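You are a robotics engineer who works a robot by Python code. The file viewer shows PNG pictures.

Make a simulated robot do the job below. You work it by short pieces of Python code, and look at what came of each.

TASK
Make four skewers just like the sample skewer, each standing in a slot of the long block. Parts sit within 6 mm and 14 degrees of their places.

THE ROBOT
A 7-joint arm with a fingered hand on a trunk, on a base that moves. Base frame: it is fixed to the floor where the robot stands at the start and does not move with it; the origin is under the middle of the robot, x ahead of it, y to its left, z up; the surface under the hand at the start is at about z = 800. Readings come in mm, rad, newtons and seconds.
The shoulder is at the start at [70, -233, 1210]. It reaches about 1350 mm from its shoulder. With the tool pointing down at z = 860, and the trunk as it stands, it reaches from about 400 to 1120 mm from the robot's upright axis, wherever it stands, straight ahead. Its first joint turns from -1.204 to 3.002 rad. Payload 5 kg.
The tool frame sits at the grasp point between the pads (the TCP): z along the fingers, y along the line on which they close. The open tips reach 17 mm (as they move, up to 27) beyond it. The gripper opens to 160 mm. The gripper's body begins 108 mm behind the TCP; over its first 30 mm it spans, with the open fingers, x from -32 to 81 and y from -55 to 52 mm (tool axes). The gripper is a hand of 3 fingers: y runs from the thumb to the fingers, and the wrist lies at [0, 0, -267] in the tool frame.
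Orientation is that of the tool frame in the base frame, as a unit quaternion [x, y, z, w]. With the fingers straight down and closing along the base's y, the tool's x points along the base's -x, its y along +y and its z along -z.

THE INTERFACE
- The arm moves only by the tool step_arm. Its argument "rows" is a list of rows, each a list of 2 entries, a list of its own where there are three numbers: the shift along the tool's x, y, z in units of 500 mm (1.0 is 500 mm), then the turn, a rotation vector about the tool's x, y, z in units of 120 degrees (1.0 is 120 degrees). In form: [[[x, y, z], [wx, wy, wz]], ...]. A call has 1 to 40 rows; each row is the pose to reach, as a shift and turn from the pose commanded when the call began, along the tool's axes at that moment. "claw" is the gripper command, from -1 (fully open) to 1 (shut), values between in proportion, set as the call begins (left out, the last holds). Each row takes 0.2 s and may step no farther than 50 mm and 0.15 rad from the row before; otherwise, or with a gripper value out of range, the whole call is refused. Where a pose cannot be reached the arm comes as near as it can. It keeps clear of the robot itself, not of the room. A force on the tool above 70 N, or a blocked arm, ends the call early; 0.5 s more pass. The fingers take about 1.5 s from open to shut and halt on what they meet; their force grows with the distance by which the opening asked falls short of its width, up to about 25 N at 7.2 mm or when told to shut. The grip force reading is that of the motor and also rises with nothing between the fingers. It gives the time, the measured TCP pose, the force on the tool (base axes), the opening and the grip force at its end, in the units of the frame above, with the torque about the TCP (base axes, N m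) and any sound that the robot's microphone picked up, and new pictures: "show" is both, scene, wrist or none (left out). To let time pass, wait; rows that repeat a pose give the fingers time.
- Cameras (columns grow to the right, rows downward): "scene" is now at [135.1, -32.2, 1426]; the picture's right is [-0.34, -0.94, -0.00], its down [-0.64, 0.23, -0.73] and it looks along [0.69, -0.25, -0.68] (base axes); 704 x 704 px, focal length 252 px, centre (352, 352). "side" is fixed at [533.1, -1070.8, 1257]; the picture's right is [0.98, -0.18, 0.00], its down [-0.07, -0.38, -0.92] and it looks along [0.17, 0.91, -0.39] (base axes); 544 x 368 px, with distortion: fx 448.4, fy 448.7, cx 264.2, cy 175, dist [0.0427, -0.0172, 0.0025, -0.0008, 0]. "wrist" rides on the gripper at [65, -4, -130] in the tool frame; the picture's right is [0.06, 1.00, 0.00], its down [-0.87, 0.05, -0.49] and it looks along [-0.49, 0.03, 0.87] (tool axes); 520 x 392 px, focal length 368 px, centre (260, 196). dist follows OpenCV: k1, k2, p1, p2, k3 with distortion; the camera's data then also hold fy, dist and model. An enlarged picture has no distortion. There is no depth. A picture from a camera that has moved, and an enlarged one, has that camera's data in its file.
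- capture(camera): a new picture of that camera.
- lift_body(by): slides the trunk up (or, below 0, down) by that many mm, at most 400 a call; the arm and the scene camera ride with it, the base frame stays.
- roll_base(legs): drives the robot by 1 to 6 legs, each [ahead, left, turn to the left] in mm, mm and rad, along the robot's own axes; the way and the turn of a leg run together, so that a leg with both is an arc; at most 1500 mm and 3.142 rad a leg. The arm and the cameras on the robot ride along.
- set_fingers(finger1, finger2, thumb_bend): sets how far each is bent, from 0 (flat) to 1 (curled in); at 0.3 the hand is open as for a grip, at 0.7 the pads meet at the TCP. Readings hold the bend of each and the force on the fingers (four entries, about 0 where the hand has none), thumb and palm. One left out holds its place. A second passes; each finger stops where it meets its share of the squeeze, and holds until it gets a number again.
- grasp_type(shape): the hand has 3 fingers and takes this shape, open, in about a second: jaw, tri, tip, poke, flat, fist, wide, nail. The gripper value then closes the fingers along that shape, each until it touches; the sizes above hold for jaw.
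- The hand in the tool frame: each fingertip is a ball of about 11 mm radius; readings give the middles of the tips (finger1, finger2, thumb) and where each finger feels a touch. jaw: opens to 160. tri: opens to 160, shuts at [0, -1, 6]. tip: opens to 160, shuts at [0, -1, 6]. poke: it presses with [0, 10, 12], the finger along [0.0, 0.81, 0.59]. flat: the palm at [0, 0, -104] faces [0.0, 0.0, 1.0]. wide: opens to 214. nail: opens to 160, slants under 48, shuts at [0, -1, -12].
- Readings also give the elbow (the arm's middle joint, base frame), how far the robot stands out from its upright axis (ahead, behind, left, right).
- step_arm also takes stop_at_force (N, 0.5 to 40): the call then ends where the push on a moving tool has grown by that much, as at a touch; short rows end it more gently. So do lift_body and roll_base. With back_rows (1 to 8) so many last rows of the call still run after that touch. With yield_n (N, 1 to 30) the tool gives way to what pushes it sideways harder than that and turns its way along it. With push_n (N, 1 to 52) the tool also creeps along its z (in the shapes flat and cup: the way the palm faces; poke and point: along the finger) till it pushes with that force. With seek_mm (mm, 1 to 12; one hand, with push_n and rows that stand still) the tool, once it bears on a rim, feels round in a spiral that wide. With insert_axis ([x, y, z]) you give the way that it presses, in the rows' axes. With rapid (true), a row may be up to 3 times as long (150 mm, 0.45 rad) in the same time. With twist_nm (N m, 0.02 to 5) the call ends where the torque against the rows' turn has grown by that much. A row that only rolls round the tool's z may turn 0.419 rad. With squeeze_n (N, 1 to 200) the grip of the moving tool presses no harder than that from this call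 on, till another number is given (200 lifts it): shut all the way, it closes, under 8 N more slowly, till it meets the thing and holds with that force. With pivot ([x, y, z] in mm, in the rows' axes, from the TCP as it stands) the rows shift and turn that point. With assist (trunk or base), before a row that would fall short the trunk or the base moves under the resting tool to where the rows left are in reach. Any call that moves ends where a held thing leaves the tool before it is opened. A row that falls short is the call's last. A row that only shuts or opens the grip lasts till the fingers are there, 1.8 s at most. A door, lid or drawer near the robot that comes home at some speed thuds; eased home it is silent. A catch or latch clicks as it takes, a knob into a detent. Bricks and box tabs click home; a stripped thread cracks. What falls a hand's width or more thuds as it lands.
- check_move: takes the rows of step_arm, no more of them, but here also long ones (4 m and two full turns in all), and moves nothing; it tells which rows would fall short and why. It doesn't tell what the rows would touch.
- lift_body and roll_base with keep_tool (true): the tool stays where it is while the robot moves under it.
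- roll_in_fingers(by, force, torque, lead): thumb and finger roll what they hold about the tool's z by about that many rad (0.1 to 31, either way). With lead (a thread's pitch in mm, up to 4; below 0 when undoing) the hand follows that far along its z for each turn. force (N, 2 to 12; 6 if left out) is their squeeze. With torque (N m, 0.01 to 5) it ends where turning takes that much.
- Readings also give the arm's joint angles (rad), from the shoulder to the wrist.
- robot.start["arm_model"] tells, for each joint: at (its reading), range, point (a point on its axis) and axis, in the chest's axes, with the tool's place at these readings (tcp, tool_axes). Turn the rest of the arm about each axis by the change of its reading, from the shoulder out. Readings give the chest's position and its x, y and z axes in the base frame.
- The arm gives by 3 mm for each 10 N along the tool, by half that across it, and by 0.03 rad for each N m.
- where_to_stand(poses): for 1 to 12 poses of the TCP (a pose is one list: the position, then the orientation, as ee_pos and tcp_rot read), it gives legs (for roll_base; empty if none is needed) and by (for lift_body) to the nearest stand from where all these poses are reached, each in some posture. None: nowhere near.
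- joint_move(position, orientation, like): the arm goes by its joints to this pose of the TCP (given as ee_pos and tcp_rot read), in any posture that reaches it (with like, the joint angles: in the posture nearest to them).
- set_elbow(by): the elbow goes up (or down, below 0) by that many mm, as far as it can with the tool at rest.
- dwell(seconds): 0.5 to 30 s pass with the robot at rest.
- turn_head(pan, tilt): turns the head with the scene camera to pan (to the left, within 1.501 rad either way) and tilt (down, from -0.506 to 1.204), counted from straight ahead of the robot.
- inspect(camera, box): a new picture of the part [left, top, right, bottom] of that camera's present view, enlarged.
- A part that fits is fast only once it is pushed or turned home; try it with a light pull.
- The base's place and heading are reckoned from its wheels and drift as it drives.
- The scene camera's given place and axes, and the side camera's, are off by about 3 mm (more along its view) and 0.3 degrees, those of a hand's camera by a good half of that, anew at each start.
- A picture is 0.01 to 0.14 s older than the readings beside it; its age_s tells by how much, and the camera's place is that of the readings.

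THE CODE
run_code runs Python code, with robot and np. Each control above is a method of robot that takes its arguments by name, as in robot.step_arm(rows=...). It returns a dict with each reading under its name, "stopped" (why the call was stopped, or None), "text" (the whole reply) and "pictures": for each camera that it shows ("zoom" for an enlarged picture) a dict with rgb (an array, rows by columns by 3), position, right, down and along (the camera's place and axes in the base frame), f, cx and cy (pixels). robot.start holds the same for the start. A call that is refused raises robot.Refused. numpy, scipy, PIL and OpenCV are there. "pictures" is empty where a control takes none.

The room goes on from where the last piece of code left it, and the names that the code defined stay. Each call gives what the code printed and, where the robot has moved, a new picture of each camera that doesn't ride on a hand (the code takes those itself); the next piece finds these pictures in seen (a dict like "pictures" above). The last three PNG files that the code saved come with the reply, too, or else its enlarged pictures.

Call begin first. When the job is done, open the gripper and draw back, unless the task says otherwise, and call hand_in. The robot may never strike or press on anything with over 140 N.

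Request:
begin()

```text
The code runs in /workdir/runs/start0.
time_s: 0.0
ee_pos: [794.5, -100.1, 1114.9]
tcp_rot: [-0.001, 1.0, 0.0, -0.001]
ft_force: [-0.9, 0.7, 0.4]
wrist_torque: [-0.02, 0.02, -0.07]
width: 159.8
finger_force: 0.1
shape: jaw
bend: [0.3, 0.3, 0.3]
finger forces: [0.1, 0.0, 0.1, 0.0, 0.0, 0.0]
fingertips: [[15.6, 89.8, 6.5], [-15.4, 89.6, 7.2], [-0.1, -92.5, 6.2]]
joint angles: [2.157, 0.428, -1.92, 1.621, -1.461, 0.518, 1.129]
elbow: [516.2, -433.9, 1488.5]
trunk travel left (down, up): [-600.0, 340.0]
robot x, y, heading: [-1.9, -3.5, 0.002]
stands out: [858.0, 280.0, 280.0, 531.0]
chest position: [6.7, -3.9, 1208.8]
chest axes: [[1.0, 0.0, -0.0048], [0.0, 1.0, 0.003], [0.0048, -0.003, 1.0]]
head pan, tilt: [-0.344, 0.747]
at 0 s; pictures: scene, side
```

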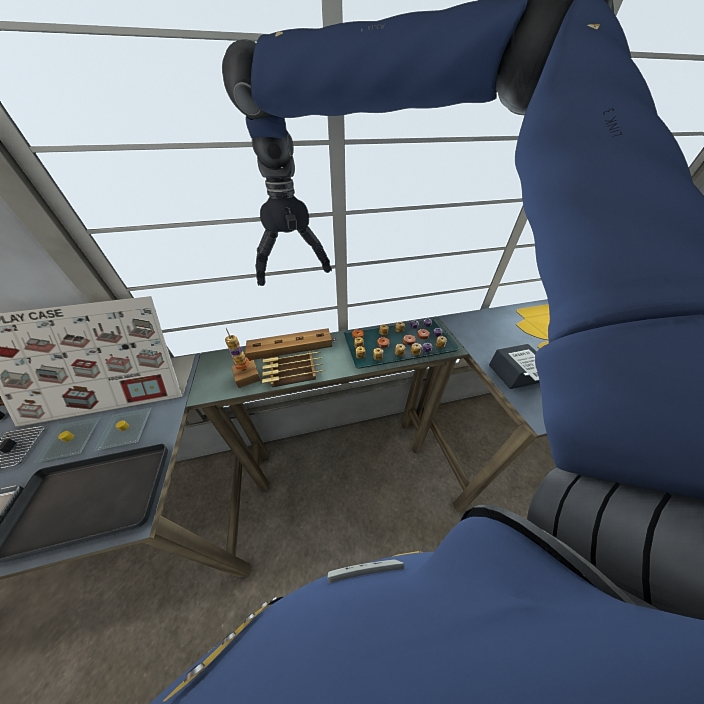

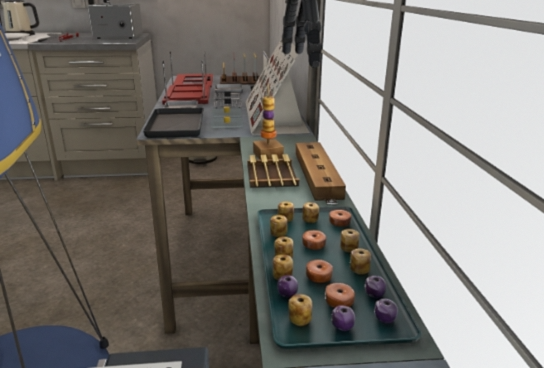

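```python
print(robot.start.keys())
print(robot.start['arm_model'])
from PIL import Image
import cv2
def save(p,name):
    Image.fromarray(np.asarray(p['rgb']).astype(np.uint8)).save(name)
r=robot.inspect(camera='scene',box=[215,300,345,400]); save(r['pictures']['zoom'],'a.png'); z1=r['pictures']['zoom']
print({k:v for k,v in z1.items() if k!='rgb'}, z1['rgb'].shape)
r=robot.inspect(camera='scene',box=[335,290,475,390]); save(r['pictures']['zoom'],'b.png'); z2=r['pictures']['zoom']
r=robot.inspect(camera='side',box=[225,80,360,210]); save(r['pictures']['zoom'],'c.png'); z3=r['pictures']['zoom']
```

```text
dict_keys(['stopped', 'text', 'time_s', 'ee_pos', 'tcp_rot', 'ft_force', 'wrist_torque', 'width', 'finger_force', 'shape', 'bend', 'finger forces', 'fingertips', 'joint angles', 'elbow', 'trunk travel left (down, up)', 'robot x, y, heading', 'stands out', 'chest position', 'chest axes', 'head pan, tilt', 'pictures', 'arm_model'])
{'at': [2.15688, 0.42743, -1.91969, 1.62176, -1.46154, 0.51836, 1.12905], 'range': [[-1.15192, 2.96706], [-0.40143, 2.56563], [-2.56563, 2.56563], [0.03491, 2.51327], [-1.46608, 1.46608], [-2.00713, 2.00713], [-3.00197, 3.00197]], 'point': [[64.2, -141.7, 1.3], [64.2, -229.6, 1.5], [191.5, -299.2, 87.2], [508.0, -429.3, 284.3], [738.8, -72.1, 262.9], [781.7, -92.5, 181.5], [782.1, -92.8, 126.5]], 'axis': [[0.0, -1.0, 0.003], [0.5571, -0.0025, -0.8304], [0.7558, -0.413, 0.5082], [-0.4058, 0.3137, 0.8584], [0.7809, -0.3689, 0.504], [0.4277, 0.9039, -0.0012], [0.0084, -0.0053, -1.0]], 'slides': [False, False, False, False, False, False, False], 'tcp': [783.9, -93.9, -85.2], 'tool_axes': [[-1.0, 0.0002, -0.0084], [0.0003, 1.0, -0.0053], [0.0084, -0.0053, -1.0]]}
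{'position': array([ 135.1,  -32.2, 1426. ]), 'right': array([-0.3366, -0.9416, -0.0012]), 'down': array([-0.6429,  0.2307, -0.7304]), 'along': array([ 0.688 , -0.2451, -0.6831]), 'f': 1365.5, 'cx': 741.9, 'cy': 362.8, 'age_s': 0.038} (704, 704, 3)
at 0 s; pictures: a.png, b.png, c.png
```

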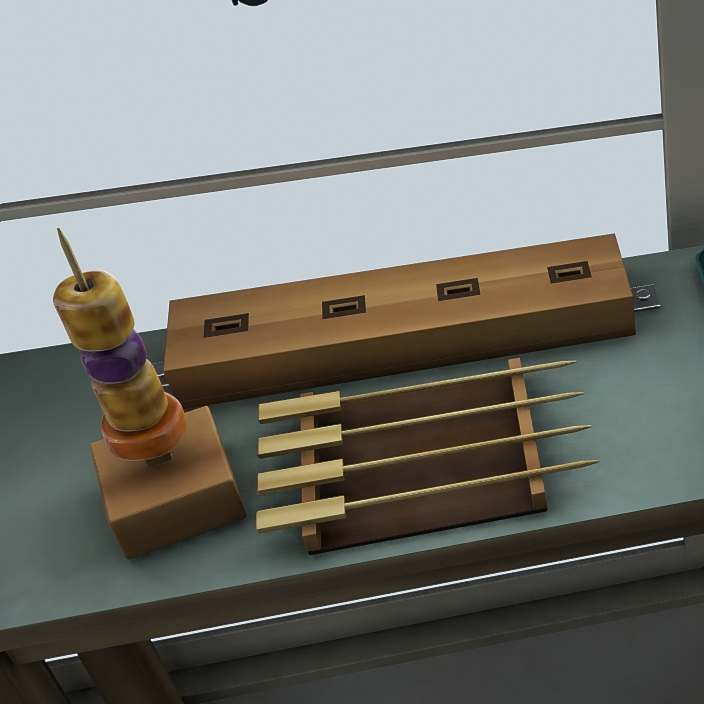

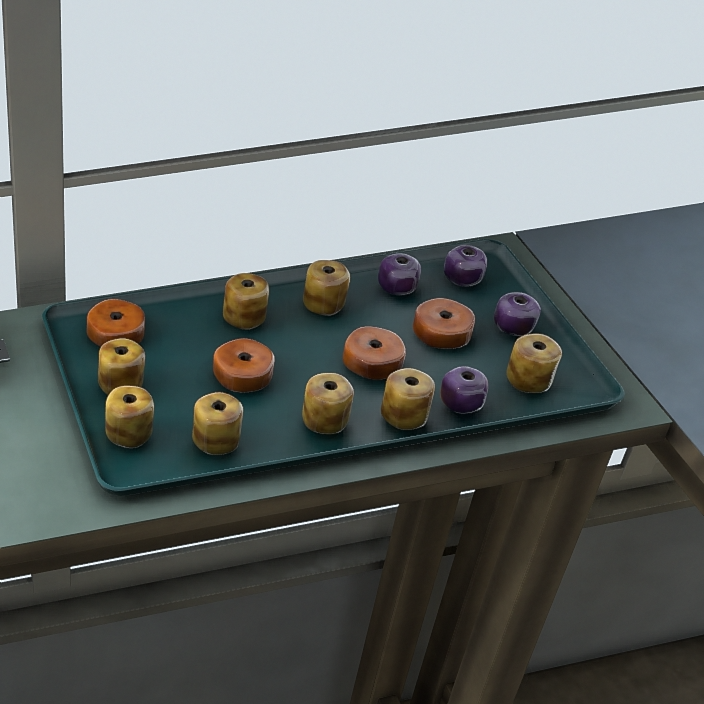

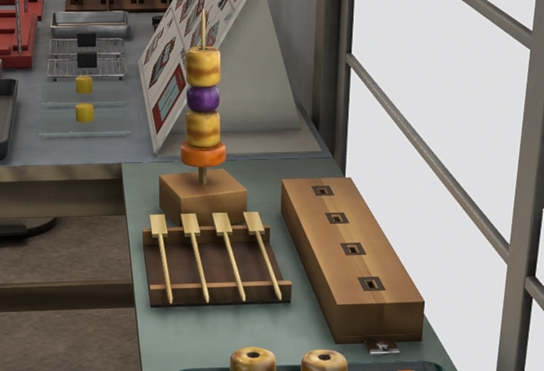

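```python
from scipy.spatial.transform import Rotation as Rot
import time
def ray(p,u,v):
    if 'dist' in p and p.get('dist') is not None:
        K=np.array([[p['f'],0,p['cx']],[0,p.get('fy',p['f']),p['cy']],[0,0,1.]])
        q=cv2.undistortPoints(np.array([[[u,v]]],float),K,np.array(p['dist'],float))[0,0]
        a,b=q
    else:
        a,b=(u-p['cx'])/p['f'],(v-p['cy'])/p['f']
    d=np.array(p['along'])+a*np.array(p['right'])+b*np.array(p['down'])
    return np.array(p['position'],float),d/np.linalg.norm(d)
def onz(p,u,v,z):
    o,d=ray(p,u,v); return o+d*(z-o[2])/d[2]
def tri(*obs):
    A=np.zeros((3,3));b=np.zeros(3);rs=[]
    for p,u,v in obs:
        o,d=ray(p,u,v); M=np.eye(3)-np.outer(d,d); A+=M;b+=M@o; rs.append((o,M))
    x=np.linalg.solve(A,b)
    return x,[round(float(np.linalg.norm(M@(x-o))),1) for o,M in rs]
def proj(p,X):
    d=np.array(X,float)-np.array(p['position']); z=d@np.array(p['along'])
    return np.array([p['cx']+p['f']*(d@np.array(p['right']))/z,p['cy']+p.get('fy',p['f'])*(d@np.array(p['down']))/z])
np.set_printoptions(precision=2,suppress=True,linewidth=150)
print('tip',tri((z1,59,229),(z3,204,8)))
print('slot1',tri((z1,227,325),(z3,322,190)))
print('slot2',tri((z1,343,307),(z3,336,218)))
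print('slot3',tri((z1,458,290),(z3,353,249)))
print('slot4',tri((z1,569,272),(z3,371,284)))
print('sk tip',tri((z1,599,461),(z3,170,303)))
print('sk tip',tri((z1,577,362),(z3,281,299)))
print('sk end',tri((z1,257,521),(z3,157,215)))
print('sk end',tri((z1,259,412),(z3,251,212)))
r=robot.capture(camera='wrist'); w=r['pictures']['wrist']; save(w,'a.png'); print({k:v for k,v in w.items() if k!='rgb'})
print(r['text'])
```

```text
tip (array([ 759.46,  105.68, 1013.8 ]), [2.3, 2.3])
slot1 (array([867.94,  58.98, 844.36]), [1.1, 1.1])
slot2 (array([861.06, -13.8 , 843.33]), [0.5, 0.5])
slot3 (array([854.37, -88.02, 842.45]), [0.8, 0.8])
slot4 (array([ 847.15, -162.14,  842.33]), [0.3, 0.3])
sk tip (array([ 686.22, -137.89,  827.77]), [0.4, 0.4])
sk tip (array([ 775.79, -147.49,  827.67]), [1.1, 1.1])
sk end (array([706.08,  58.2 , 829.83]), [1.0, 1.0])
sk end (array([795.47,  48.9 , 830.19]), [1.1, 1.1])
{'position': array([ 729.3, -104.6, 1245.3]), 'right': array([-0.06,  1.  ,  0.  ]), 'down': array([0.87, 0.05, 0.49]), 'along': array([ 0.49,  0.03, -0.87]), 'f': 367.7, 'cx': 260.0, 'cy': 196.0, 'age_s': 0.04}
taken
at 0 s; pictures: a.png
```

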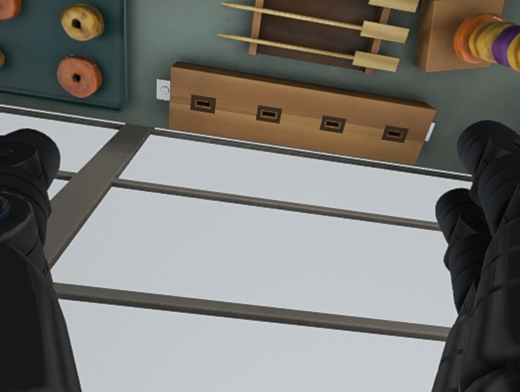

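```python
r=robot.inspect(camera='side',box=[235,80,305,165]); s1=r['pictures']['zoom']; save(s1,'a.png')
r=robot.inspect(camera='scene',box=[205,320,275,390]); s2=r['pictures']['zoom']; save(s2,'b.png')
r=robot.inspect(camera='scene',box=[235,175,350,290]); s3=r['pictures']['zoom']; save(s3,'c.png')
```

```text
at 0 s; pictures: a.png, b.png, c.png
```

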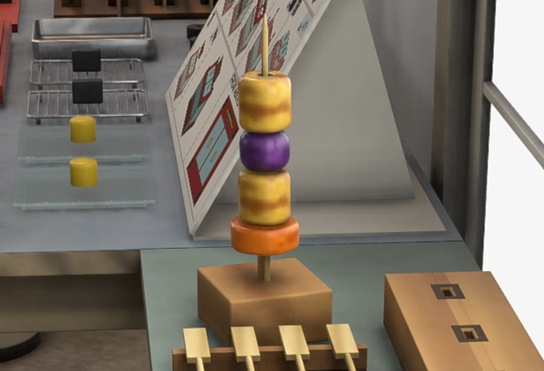

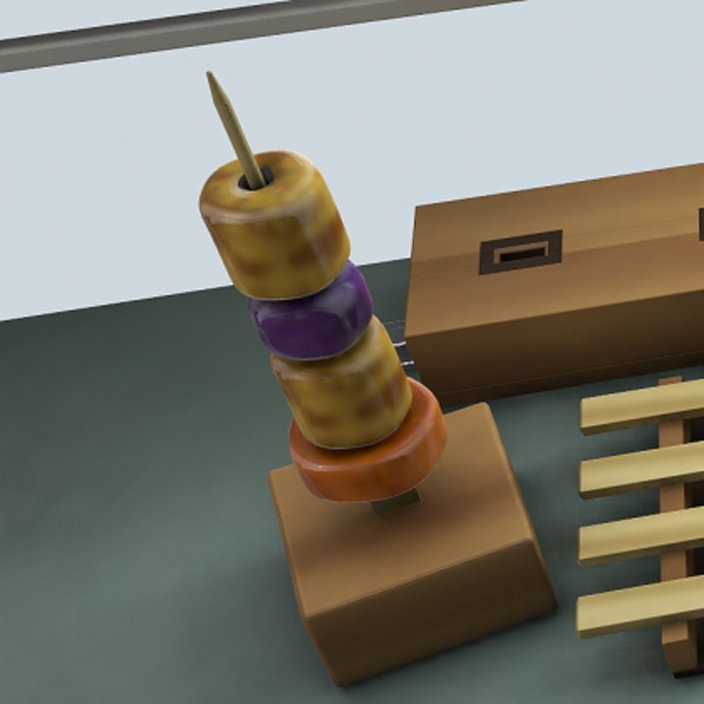

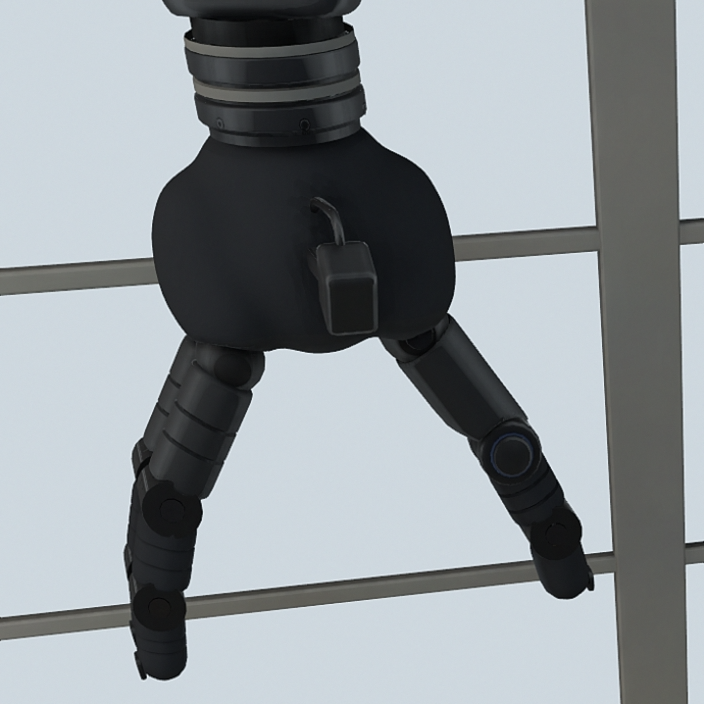

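```python
S={'r':robot.start}
def upd(r):
    if 'ee_pos' in r: S['r']=r
    return r
def pose():
    r=S['r']; return np.array(r['ee_pos'],float),Rot.from_quat(r['tcp_rot'])
def mkR(x,z):
    z=np.array(z,float);z/=np.linalg.norm(z);x=np.array(x,float);x=x-z*(x@z);x/=np.linalg.norm(x)
    return Rot.from_matrix(np.c_[x,np.cross(z,x),z])
def rows_to(way,step=40,astep=0.12,start=None):
    p0,R0=start or pose(); rows=[]; pa,Ra=p0,R0
    for p,R in way:
        p=np.array(p,float); R=Ra if R is None else R
        rv=(Ra.inv()*R).as_rotvec()
        n=max(1,int(np.ceil(max(np.linalg.norm(p-pa)/step,np.linalg.norm(rv)/astep))))
        for i in range(1,n+1):
            pi=pa+(p-pa)*i/n; Ri=Ra*Rot.from_rotvec(rv*i/n)
            rows.append([list(map(float,R0.inv().apply(pi-p0)/500)),list(map(float,(R0.inv()*Ri).as_rotvec()/np.radians(120)))])
        pa,Ra=p,R
    return rows
def brief(r):
    print('t',r.get('time_s'),'pos',r.get('ee_pos'),'F',r.get('ft_force'),'w',r.get('width'),'gf',r.get('finger_force'),'STOP:' if r.get('stopped') else '',r.get('stopped') or '', r.get('sound') or '')
def go(p,R=None,step=40,astep=0.12,hold=0,quiet=False,**kw):
    rows=rows_to([(p,R)],step,astep); rows+= [rows[-1]]*hold
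    assert len(rows)<=40,len(rows)
    r=upd(robot.step_arm(rows=rows,**kw))
    if not quiet or r.get('stopped'): brief(r)
    return r
def chk(way):
    r=robot.check_move(rows=rows_to(way,step=100,astep=0.3)); print(r['text']); return r
def grip(c,n=1,**kw):
    r=upd(robot.step_arm(rows=[[[0,0,0],[0,0,0]]]*n,claw=c,**kw)); brief(r); return r
def cap(cam='wrist',name=None):
    p=robot.capture(camera=cam)['pictures'][cam]
    if name: save(p,name)
    return p
def zoom(cam,box,name=None):
    p=robot.inspect(camera=cam,box=[int(round(b)) for b in box])['pictures']['zoom']
    if name: save(p,name)
    return p
ax=np.array([-20.8,-221.1,0]);ax/=np.linalg.norm(ax)   # along block toward -y
nrm=np.array([-ax[1],ax[0],0])
print(ax,nrm)
Rpick=mkR(ax,[0,0,-1])
chk([([745,-50,1000],Rpick)])
chk([([745,-50,1000],Rpick),([745,-20,835],Rpick)])
```

```text
[-0.09 -1.    0.  ] [ 1.   -0.09  0.  ]
every row is in reach
fingertips at the last pose, as now bent (base frame): [[653.0, -56.0, 995.0], [656.0, -26.0, 995.0], [836.0, -58.0, 997.0]]
every row is in reach
fingertips at the last pose, as now bent (base frame): [[654.0, -26.0, 830.0], [657.0, 4.0, 830.0], [836.0, -28.0, 832.0]]
at 0 s; pictures: scene, side
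```

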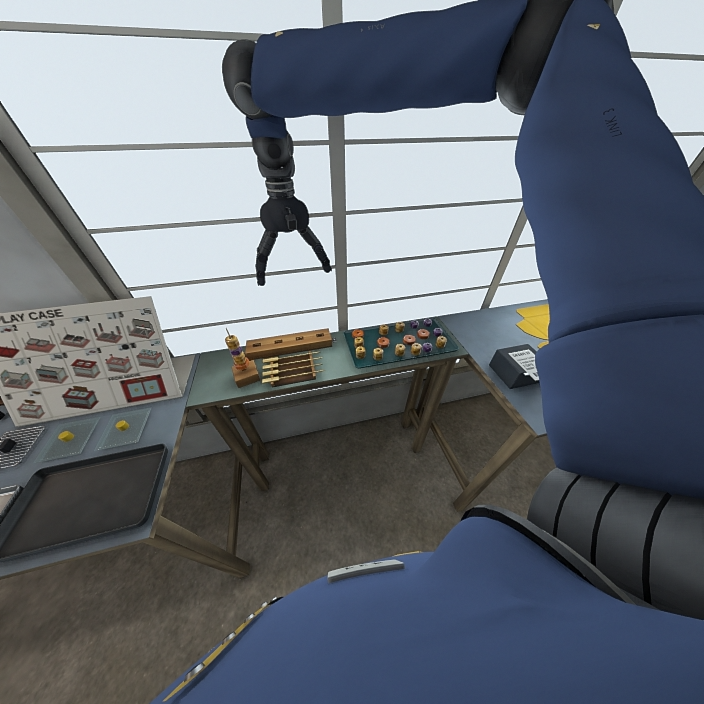

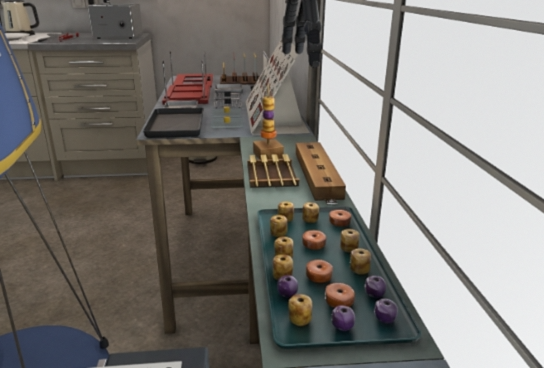

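```python
r=go([760,-80,1090],Rpick)
r=go([745,-60,930],Rpick)
print(r['joint angles'],r['elbow'])
w1=cap('wrist','a.png')
r=go([790,-60,930],Rpick)
w2=cap('wrist','b.png')
```

```text
t 3.9 pos [760.2, -79.5, 1091.4] F [-0.7, 1.2, 1.1] w 159.9 gf 0.1   
t 5.3 pos [744.2, -60.1, 930.6] F [-0.9, -0.3, -0.5] w 159.9 gf 0.1   
[2.098, 0.363, -2.155, 1.84, -1.08, 0.372, -0.051] [545.1, -405.0, 1463.3]
t 6.3 pos [790.8, -59.2, 930.2] F [-0.2, 0.0, -0.1] w 159.9 gf 0.0
at 6 s; pictures: scene, side, a.png, b.png
```

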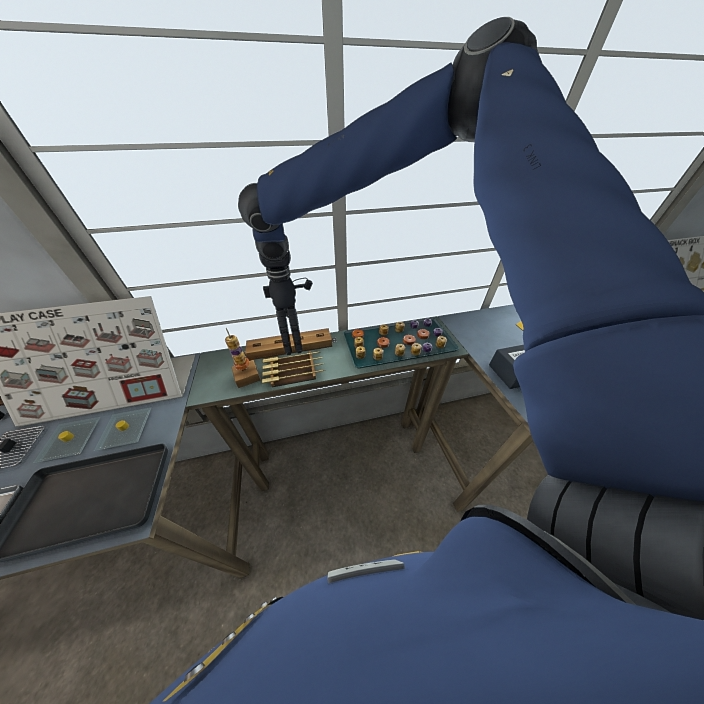

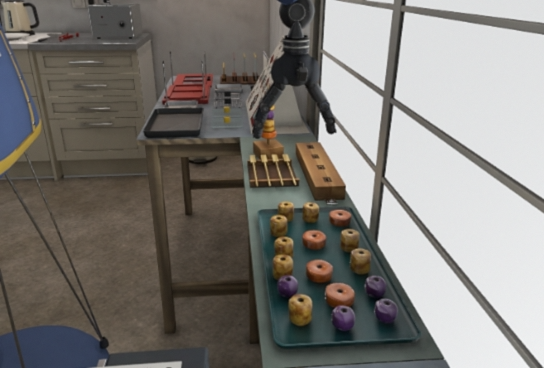

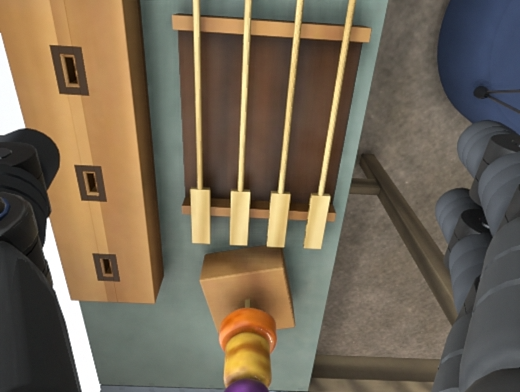

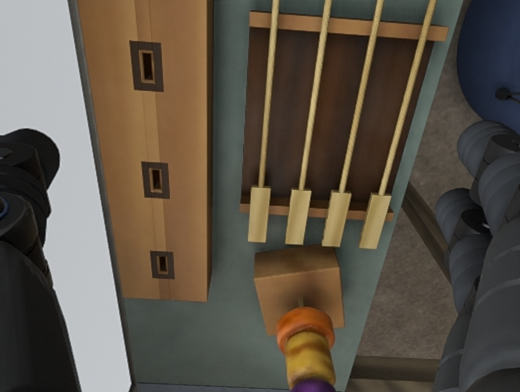

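```python
za=zoom('wrist',[100,20,200,110],'a.png')
zb=zoom('wrist',[235,160,405,270],'b.png')
zc=zoom('wrist',[90,150,250,300],'c.png')
for z in (za,zb,zc): print(z['rgb'].shape,z['f'],z['cx'],z['cy'])
```

```text
(392, 520, 3) 1601.7 739.1 766.6
(392, 520, 3) 1124.8 76.5 137.9
(392, 520, 3) 961.0 495.2 120.2
at 6 s; pictures: a.png, b.png, c.png
```

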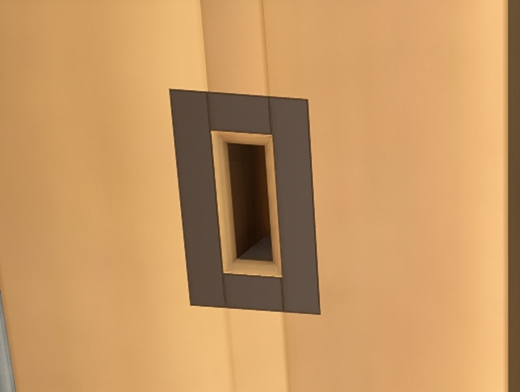

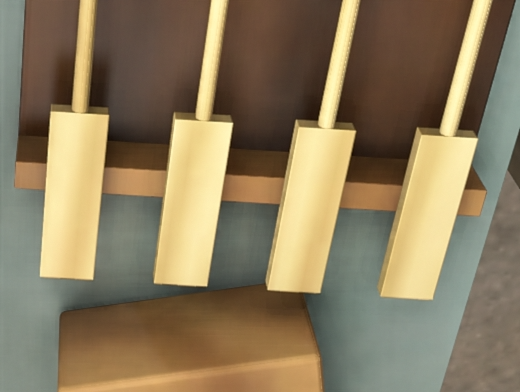

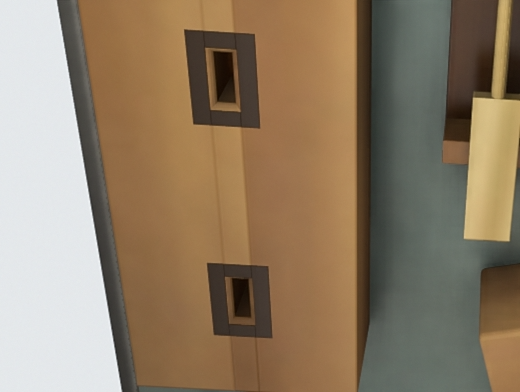

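```python
print('slot3 tri',tri((w1,70,70),(w2,147,66)), 'slot2',tri((w1,90.5,183),(w2,156,180)),'slot1',tri((w1,106,267),(w2,162.5,265)))
print('paddle', tri((w1,192,242),(w2,248.5,241)), tri((w1,322,248.5),(w2,376.5,248.5)))
for uv in [(170,89),(308,99),(321,314),(190,305),(211,130),(272,135),(282,277),(224,273),(227,143),(265,146),(273,262),(236,259)]:
    print(uv,onz(za,*uv,842))
for uv in [(51,110),(108,114),(94,280),(40,277),(175,119),(232,122),(207,286),(154,284),(298,126),(355,130),(321,293),(267,290),(420,134),(477,137),(433,299),(380,296),(76,50),(92,50)]:
    print(uv,onz(zb,*uv,832))
r=go([790,-150,930],Rpick)
w3=cap('wrist','a.png')
r=go([850,-200,900],Rpick)
w4=cap('wrist','b.png')
```

```text
slot3 tri (array([858.83, -85.38, 829.48]), [0.3, 0.3]) slot2 (array([865.17, -10.01, 832.  ]), [0.4, 0.4]) slot1 (array([872.02,  64.73, 833.  ]), [0.6, 0.6])
paddle (array([803.42,  51.15, 821.65]), [0.7, 0.7]) (array([697.67,  66.33, 815.19]), [0.5, 0.5])
(170, 89) [ 862.44 -100.91  842.  ]
(308, 99) [845.13 -99.29 842.  ]
(321, 314) [847.63 -72.29 842.  ]
(190, 305) [865.14 -73.93 842.  ]
(211, 130) [858.15 -95.92 842.  ]
(272, 135) [850.43 -95.12 842.  ]
(282, 277) [852.1  -77.31 842.  ]
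(224, 273) [859.77 -78.02 842.  ]
(227, 143) [856.39 -94.31 842.  ]
(265, 146) [851.55 -93.82 842.  ]
(273, 262) [852.98 -79.29 842.  ]
(236, 259) [857.84 -79.8  842.  ]
(51, 110) [798.69  -2.5  832.  ]
(108, 114) [785.58  -1.13 832.  ]
(94, 280) [789.66  46.11 832.  ]
(40, 277) [803.19  44.85 832.  ]
(175, 119) [770.11   0.56 832.  ]
(232, 122) [756.9    1.67 832.  ]
(207, 286) [761.21  48.66 832.  ]
(154, 284) [774.57  47.71 832.  ]
(298, 126) [741.55   3.11 832.  ]
(355, 130) [728.24   4.49 832.  ]
(321, 293) [732.32  51.55 832.  ]
(267, 290) [746.02  50.28 832.  ]
(420, 134) [713.01   5.93 832.  ]
(477, 137) [699.64   7.06 832.  ]
(433, 299) [703.77  54.13 832.  ]
(380, 296) [717.3   52.85 832.  ]
(76, 50) [792.54 -17.54 832.  ]
(92, 50) [788.97 -17.45 832.  ]
t 7.4 pos [788.9, -149.5, 928.1] F [-0.7, 0.1, -0.6] w 159.9 gf 0.1   
t 8.4 pos [845.4, -191.7, 910.3] F [-23.9, 15.5, 19.5] w 158.7 gf 0.0
at 8 s; pictures: scene, side, a.png, b.png
```

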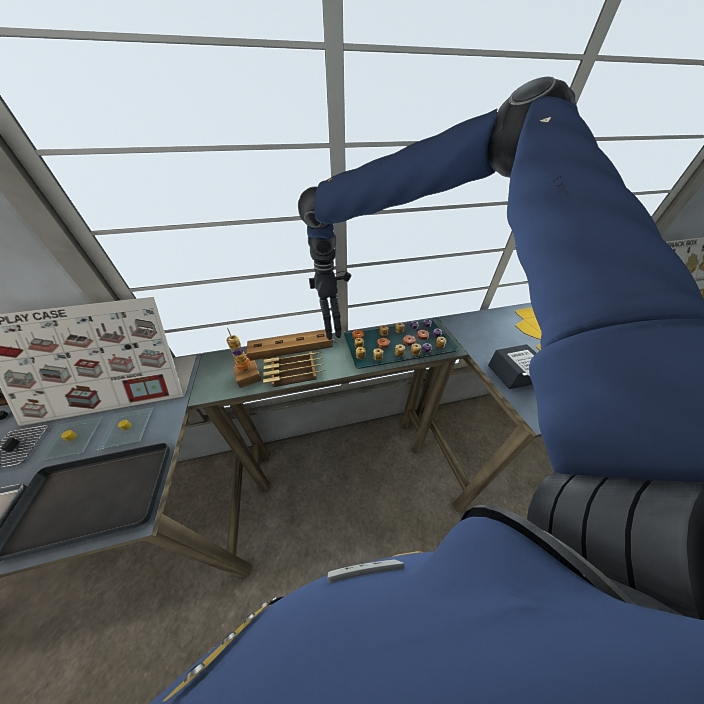

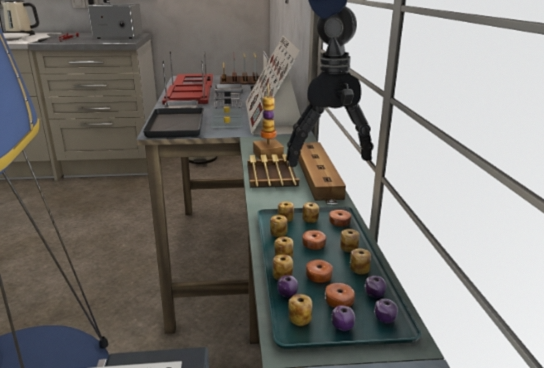

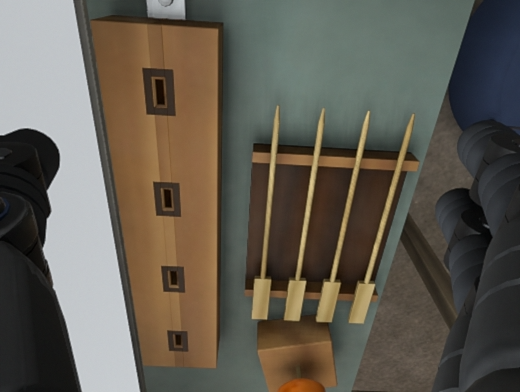

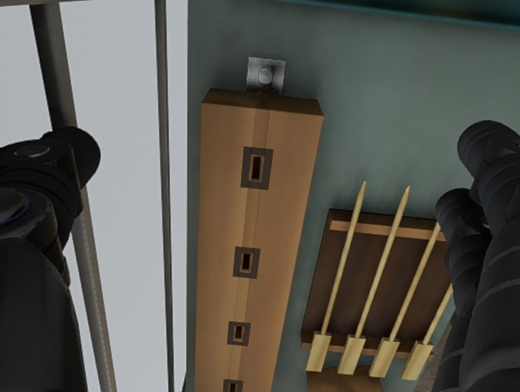

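```python
print(r['text'])
r=go([789,-150,935],Rpick)
print(r['text'])
```

```text
time_s: 8.4
ee_pos: [845.4, -191.7, 910.3]
tcp_rot: [-0.687, 0.726, -0.012, 0.013]
ft_force: [-23.9, 15.5, 19.5]
wrist_torque: [0.03, -1.71, 1.31]
width: 158.7
finger_force: 0.0
shape: jaw
bend: [0.3, 0.3, 0.31]
finger forces: [0.1, 0.1, 0.1, 0.1, 41.3, 0.0]
fingertips: [[14.6, 89.9, 6.3], [-15.1, 90.8, 5.9], [-0.1, -76.7, 9.9]]
touch: [-, -, [1.4, -86.7, 15.4]]
joint angles: [2.016, 0.499, -2.185, 1.625, -1.145, 0.333, -0.429]
elbow: [538.8, -476.0, 1411.1]
joints allow a turn about the tool's z of: [3.491, -2.618]
trunk travel left (down, up): [-600.0, 340.0]
robot x, y, heading: [-2.3, -3.3, 0.002]
stands out: [938.0, 280.0, 280.0, 577.0]
chest position: [-0.5, -1.4, 1211.5]
chest axes: [[1.0, 0.0005, -0.0006], [-0.0005, 1.0, 0.0013], [0.0006, -0.0013, 1.0]]
head pan, tilt: [-0.344, 0.747]
t 9.4 pos [799.4, -157.0, 929.0] F [0.4, -0.6, -0.9] w 160.3 gf 0.0   
time_s: 9.4
ee_pos: [799.4, -157.0, 929.0]
tcp_rot: [-0.659, 0.752, 0.01, -0.014]
ft_force: [0.4, -0.6, -0.9]
wrist_torque: [0.01, 0.05, 0.0]
width: 160.3
finger_force: 0.0
shape: jaw
bend: [0.3, 0.3, 0.24]
finger forces: [0.0, 0.0, 0.0, 0.0, 0.0, 0.0]
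fingertips: [[14.6, 89.9, 6.3], [-15.1, 90.8, 5.9], [-0.4, -94.8, 3.1]]
joint angles: [2.03, 0.485, -2.124, 1.705, -1.213, 0.382, -0.271]
elbow: [541.7, -467.2, 1422.6]
joints allow a turn about the tool's z of: [3.316, -2.793]
trunk travel left (down, up): [-600.0, 340.0]
robot x, y, heading: [-1.8, -3.6, 0.002]
stands out: [908.0, 280.0, 280.0, 568.0]
chest position: [5.4, -3.6, 1208.9]
chest axes: [[1.0, -0.0002, -0.0048], [0.0002, 1.0, 0.0033], [0.0048, -0.0033, 1.0]]
head pan, tilt: [-0.344, 0.747]
at 9 s; pictures: scene, side
```

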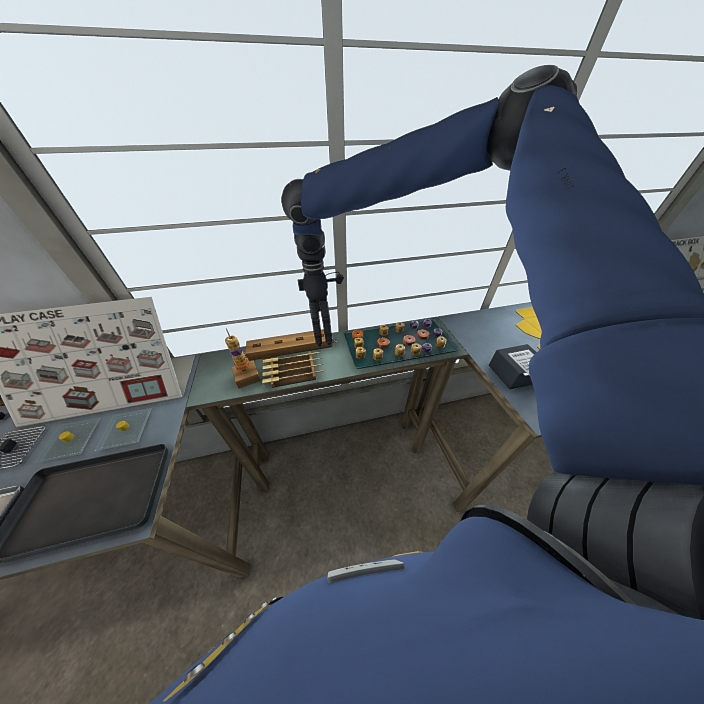

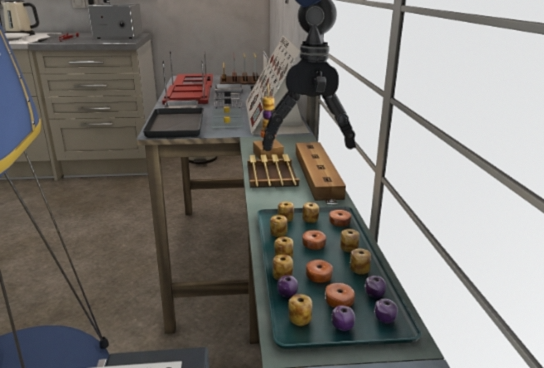

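```python
sc0=robot.start['pictures']['scene']; sd0=robot.start['pictures']['side']
print({k:v for k,v in sd0.items() if k!='rgb'})
for a in [(336,143),(338,213),(340,267),(342,308)]:
    for b in [(398,8),(390,100),(381,180),(375,240)]:
        X,e=tri((sc0,*a),(sd0,*b))
        if e[0]<15: print(a,b,X,e)
print('slots',tri((w2,147,66),(w3,167,199)),tri((w2,156,180),(w3,173,279)),tri((w2,162.5,265),(w3,178,341)))
print('slots',tri((w1,70,70),(w3,167,199)),tri((w1,90.5,183),(w3,173,279)),tri((w1,106,267),(w3,178,341)))
print('slot4',tri((w3,159,92),(w4,257,168)),tri((w3,167,199),(w4,246,262)))
```

```text
{'position': array([  533.1, -1070.8,  1257. ]), 'right': array([ 0.98, -0.18,  0.  ]), 'down': array([-0.07, -0.38, -0.92]), 'along': array([ 0.17,  0.91, -0.39]), 'f': 448.4, 'cx': 264.2, 'cy': 175.0, 'fy': 448.7, 'dist': array([ 0.04, -0.02,  0.  , -0.  ,  0.  ]), 'model': 'radial', 'age_s': 0.033}
(338, 213) (398, 8) [ 922.84 -269.77 1217.36] [0.4, 0.4]
(340, 267) (390, 100) [ 926.79 -271.25 1050.64] [0.3, 0.3]
(342, 308) (381, 180) [ 926.18 -273.7   884.25] [1.2, 1.2]
slots (array([857.05, -86.2 , 835.94]), [0.1, 0.1]) (array([864.5 , -10.9 , 834.73]), [0.2, 0.2]) (array([871.83,  64.83, 833.86]), [0.0, 0.0])
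slots (array([856.68, -86.28, 835.3 ]), [0.8, 0.8]) (array([864.05, -11.62, 835.03]), [0.6, 0.6]) (array([870.69,  62.  , 835.73]), [0.4, 0.4])
slot4 (array([ 850.09, -160.44,  833.94]), [0.8, 0.8]) (array([857.78, -84.68, 832.27]), [0.7, 0.7])
at 9 s; pictures: none, as the robot has not moved
```

```python
r=go([740,-180,1000],Rpick)
r=go([720,-420,1020],Rpick)
def box_around(cam,X,half):
    p=sd0 if cam=='side' else cap(cam)
    u,v=proj(p,X); H,W=p['rgb'].shape[:2]
    hw=half*W/H
    l=np.clip(u-hw,0,W-2*hw); t=np.clip(v-half,0,H-2*half)
    return [l,t,l+2*hw,t+2*half]
ims=[];ims2=[]
for sh,c in [('jaw',0.9),('tri',0.9),('tip',0.9),('nail',0.9)]:
    r=upd(robot.grasp_type(shape=sh)); r=grip(c); print(sh,r['fingertips'],r['bend'])
    p,_=pose()
    ims.append(zoom('side',box_around('side',p+[0,0,40],55))['rgb']); ims2.append(cap('wrist')['rgb'])
Image.fromarray(np.vstack([np.hstack(ims[:2]),np.hstack(ims[2:])]).astype(np.uint8)).save('a.png')
Image.fromarray(np.vstack([np.hstack(ims2[:2]),np.hstack(ims2[2:])]).astype(np.uint8)).save('b.png')
```

```text
t 10.5 pos [738.2, -178.2, 999.9] F [0.3, 0.5, -0.9] w 159.2 gf 0.2   
t 12.3 pos [716.4, -420.7, 1019.6] F [-0.1, -0.7, 0.5] w 159.2 gf 0.1   
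t 16.3 pos [716.8, -420.5, 1019.9] F [-0.6, 0.1, -0.2] w 6.9 gf 0.1   
jaw [[15.1, 6.3, 2.6], [-15.2, 5.8, 2.9], [-0.8, -7.8, 0.4]] [0.72, 0.72, 0.69]
t 20.3 pos [716.8, -420.5, 1019.9] F [0.1, 0.0, 0.3] w 7.9 gf 0.0   
tri [[14.9, 10.0, 5.2], [-15.7, 11.5, 4.1], [0.7, -13.5, 2.9]] [0.7, 0.7, 0.68]
t 24.3 pos [716.8, -420.5, 1020.0] F [0.4, -0.5, -0.2] w 7.9 gf 0.2   
tip [[15.3, 6.8, 2.5], [-15.6, 7.4, 2.6], [-0.3, -9.9, 0.9]] [0.72, 0.72, 0.69]
t 28.8 pos [716.8, -420.5, 1020.0] F [0.1, 0.2, -0.6] w 7.0 gf 0.0   
nail [[15.2, 14.8, -11.4], [-14.6, 15.4, -10.7], [-0.2, -15.8, -12.2]] [0.73, 0.73, 0.59]
at 29 s; pictures: scene, side, a.png, b.png
```

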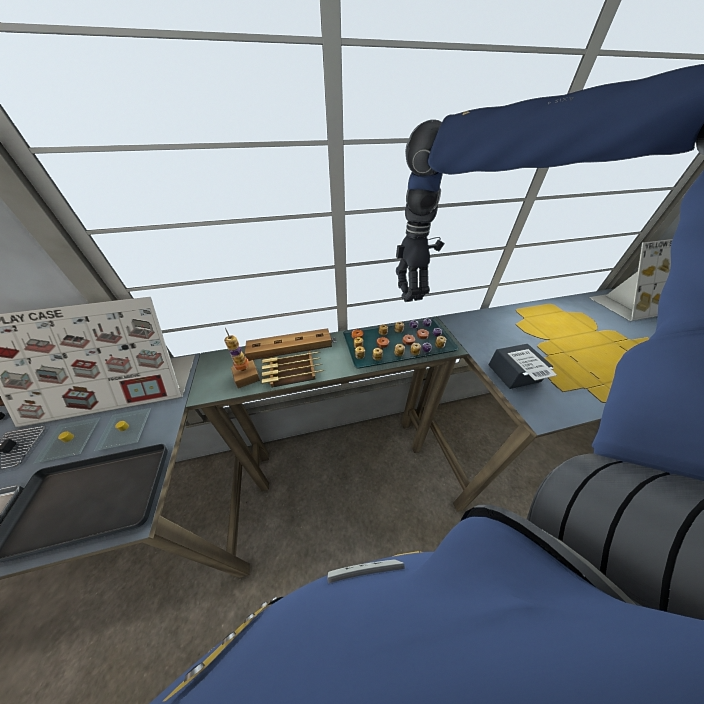

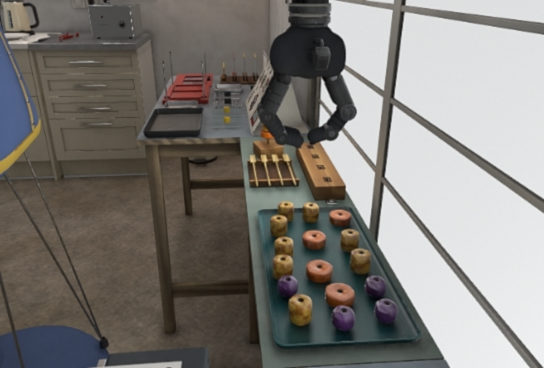

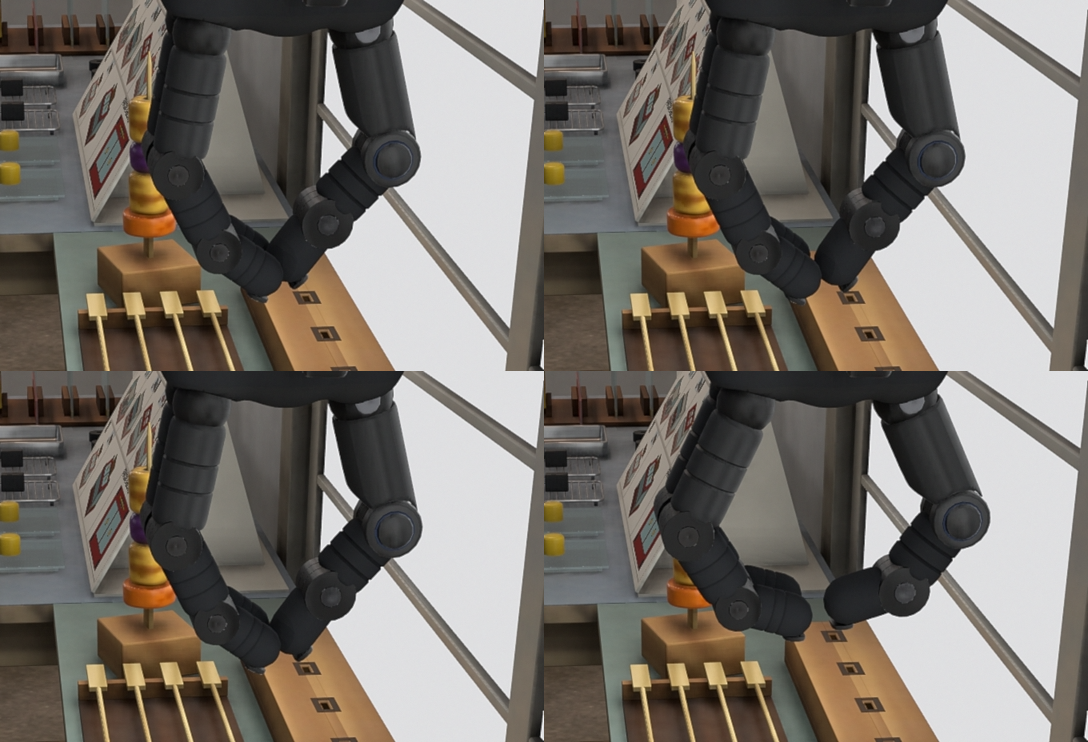

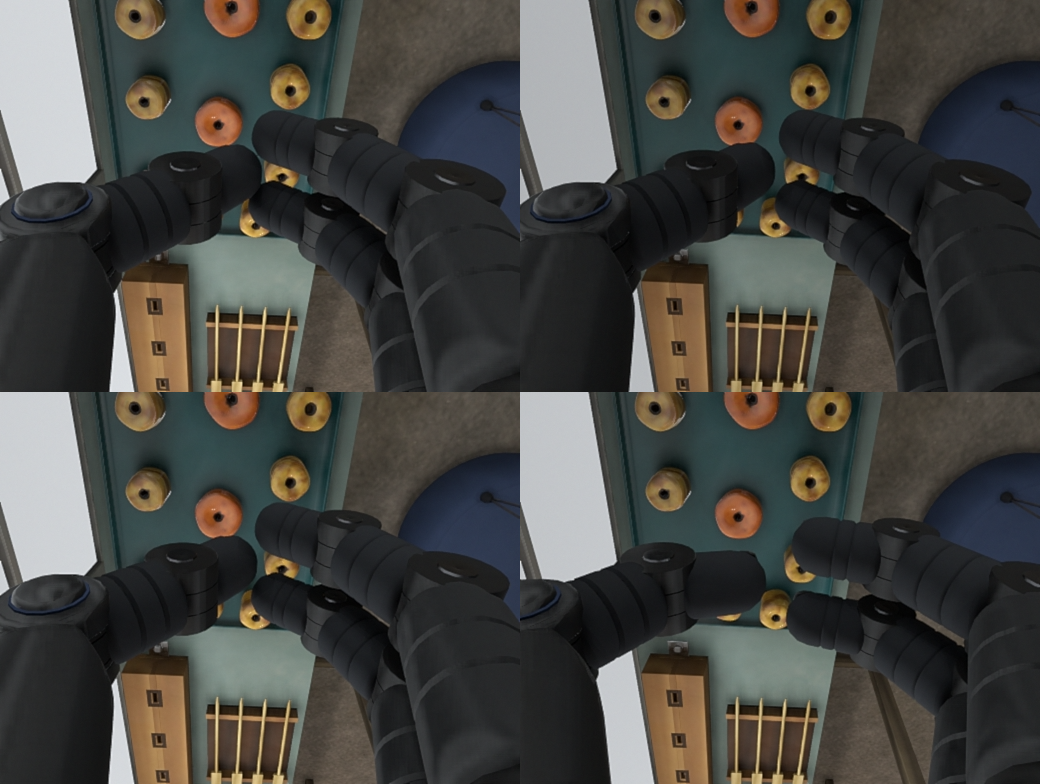

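```python
r=upd(robot.grasp_type(shape='jaw'))
ims=[];HZ={}
for wd in [60,45,30,16,8,0]:
    c=1-2*wd/160
    r=grip(c); a=r['fingertips']; r=upd(robot.dwell(seconds=1.0)); print(wd,a,'->',r['fingertips'],r['bend'],r['width'])
    p,_=pose()
    z=zoom('side',box_around('side',p+[0,0,55],55)); HZ[wd]=(z,pose(),r['fingertips']); ims.append(z['rgb'])
Image.fromarray(np.vstack([np.hstack(ims[:2]),np.hstack(ims[2:4]),np.hstack(ims[4:])]).astype(np.uint8)).save('a.png')
```

```text
t 32.5 pos [716.8, -420.5, 1019.9] F [-0.9, -0.1, -0.2] w 58.3 gf 0.1   
60 [[14.6, 39.9, 6.5], [-14.8, 39.9, 7.3], [-0.2, -40.9, 4.2]] -> [[15.4, 40.6, 6.4], [-14.8, 39.9, 7.3], [-0.3, -42.0, 4.7]] [0.55, 0.55, 0.55] 58.8
t 34.3 pos [716.8, -420.5, 1019.9] F [-0.1, -0.3, 0.7] w 45.0 gf 0.0   
45 [[15.8, 32.6, 7.3], [-14.6, 33.3, 6.6], [0.1, -35.0, 4.8]] -> [[15.8, 32.6, 7.3], [-14.6, 33.3, 6.6], [0.1, -35.0, 4.8]] [0.59, 0.59, 0.59] 44.6
t 36.4 pos [716.8, -420.5, 1019.9] F [-0.6, -1.7, -0.5] w 29.7 gf 0.0   
30 [[15.2, 24.3, 5.8], [-14.9, 23.8, 6.6], [-0.4, -26.2, 3.8]] -> [[14.4, 26.2, 7.8], [-15.0, 27.1, 7.4], [0.5, -27.3, 4.9]] [0.62, 0.62, 0.62] 29.9
t 38.6 pos [716.8, -420.5, 1020.0] F [0.3, -0.2, 0.2] w 13.8 gf 0.1   
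16 [[15.5, 17.4, 5.7], [-15.0, 16.5, 6.4], [-0.1, -17.7, 3.3]] -> [[15.0, 18.6, 7.2], [-14.5, 18.1, 7.3], [-0.9, -19.4, 5.2]] [0.66, 0.66, 0.66] 15.3
t 40.7 pos [716.8, -420.5, 1019.9] F [-0.5, -0.7, -0.1] w 7.6 gf 0.1   
8 [[13.7, 13.9, 5.8], [-14.8, 14.1, 5.7], [-0.2, -16.2, 5.3]] -> [[13.7, 13.9, 5.8], [-14.8, 14.1, 5.7], [-0.2, -16.2, 5.3]] [0.68, 0.68, 0.68] 7.0
t 42.6 pos [716.8, -420.5, 1019.9] F [0.5, 0.4, -0.7] w 0.0 gf 24.8   
0 [[14.9, 4.7, 4.8], [-15.9, 4.9, 5.2], [-0.1, -4.7, 2.5]] -> [[14.9, 4.7, 4.8], [-15.9, 4.9, 5.2], [-0.3, -4.1, 3.4]] [0.72, 0.72, 0.71] 0.0
at 44 s; pictures: scene, side, a.png
```

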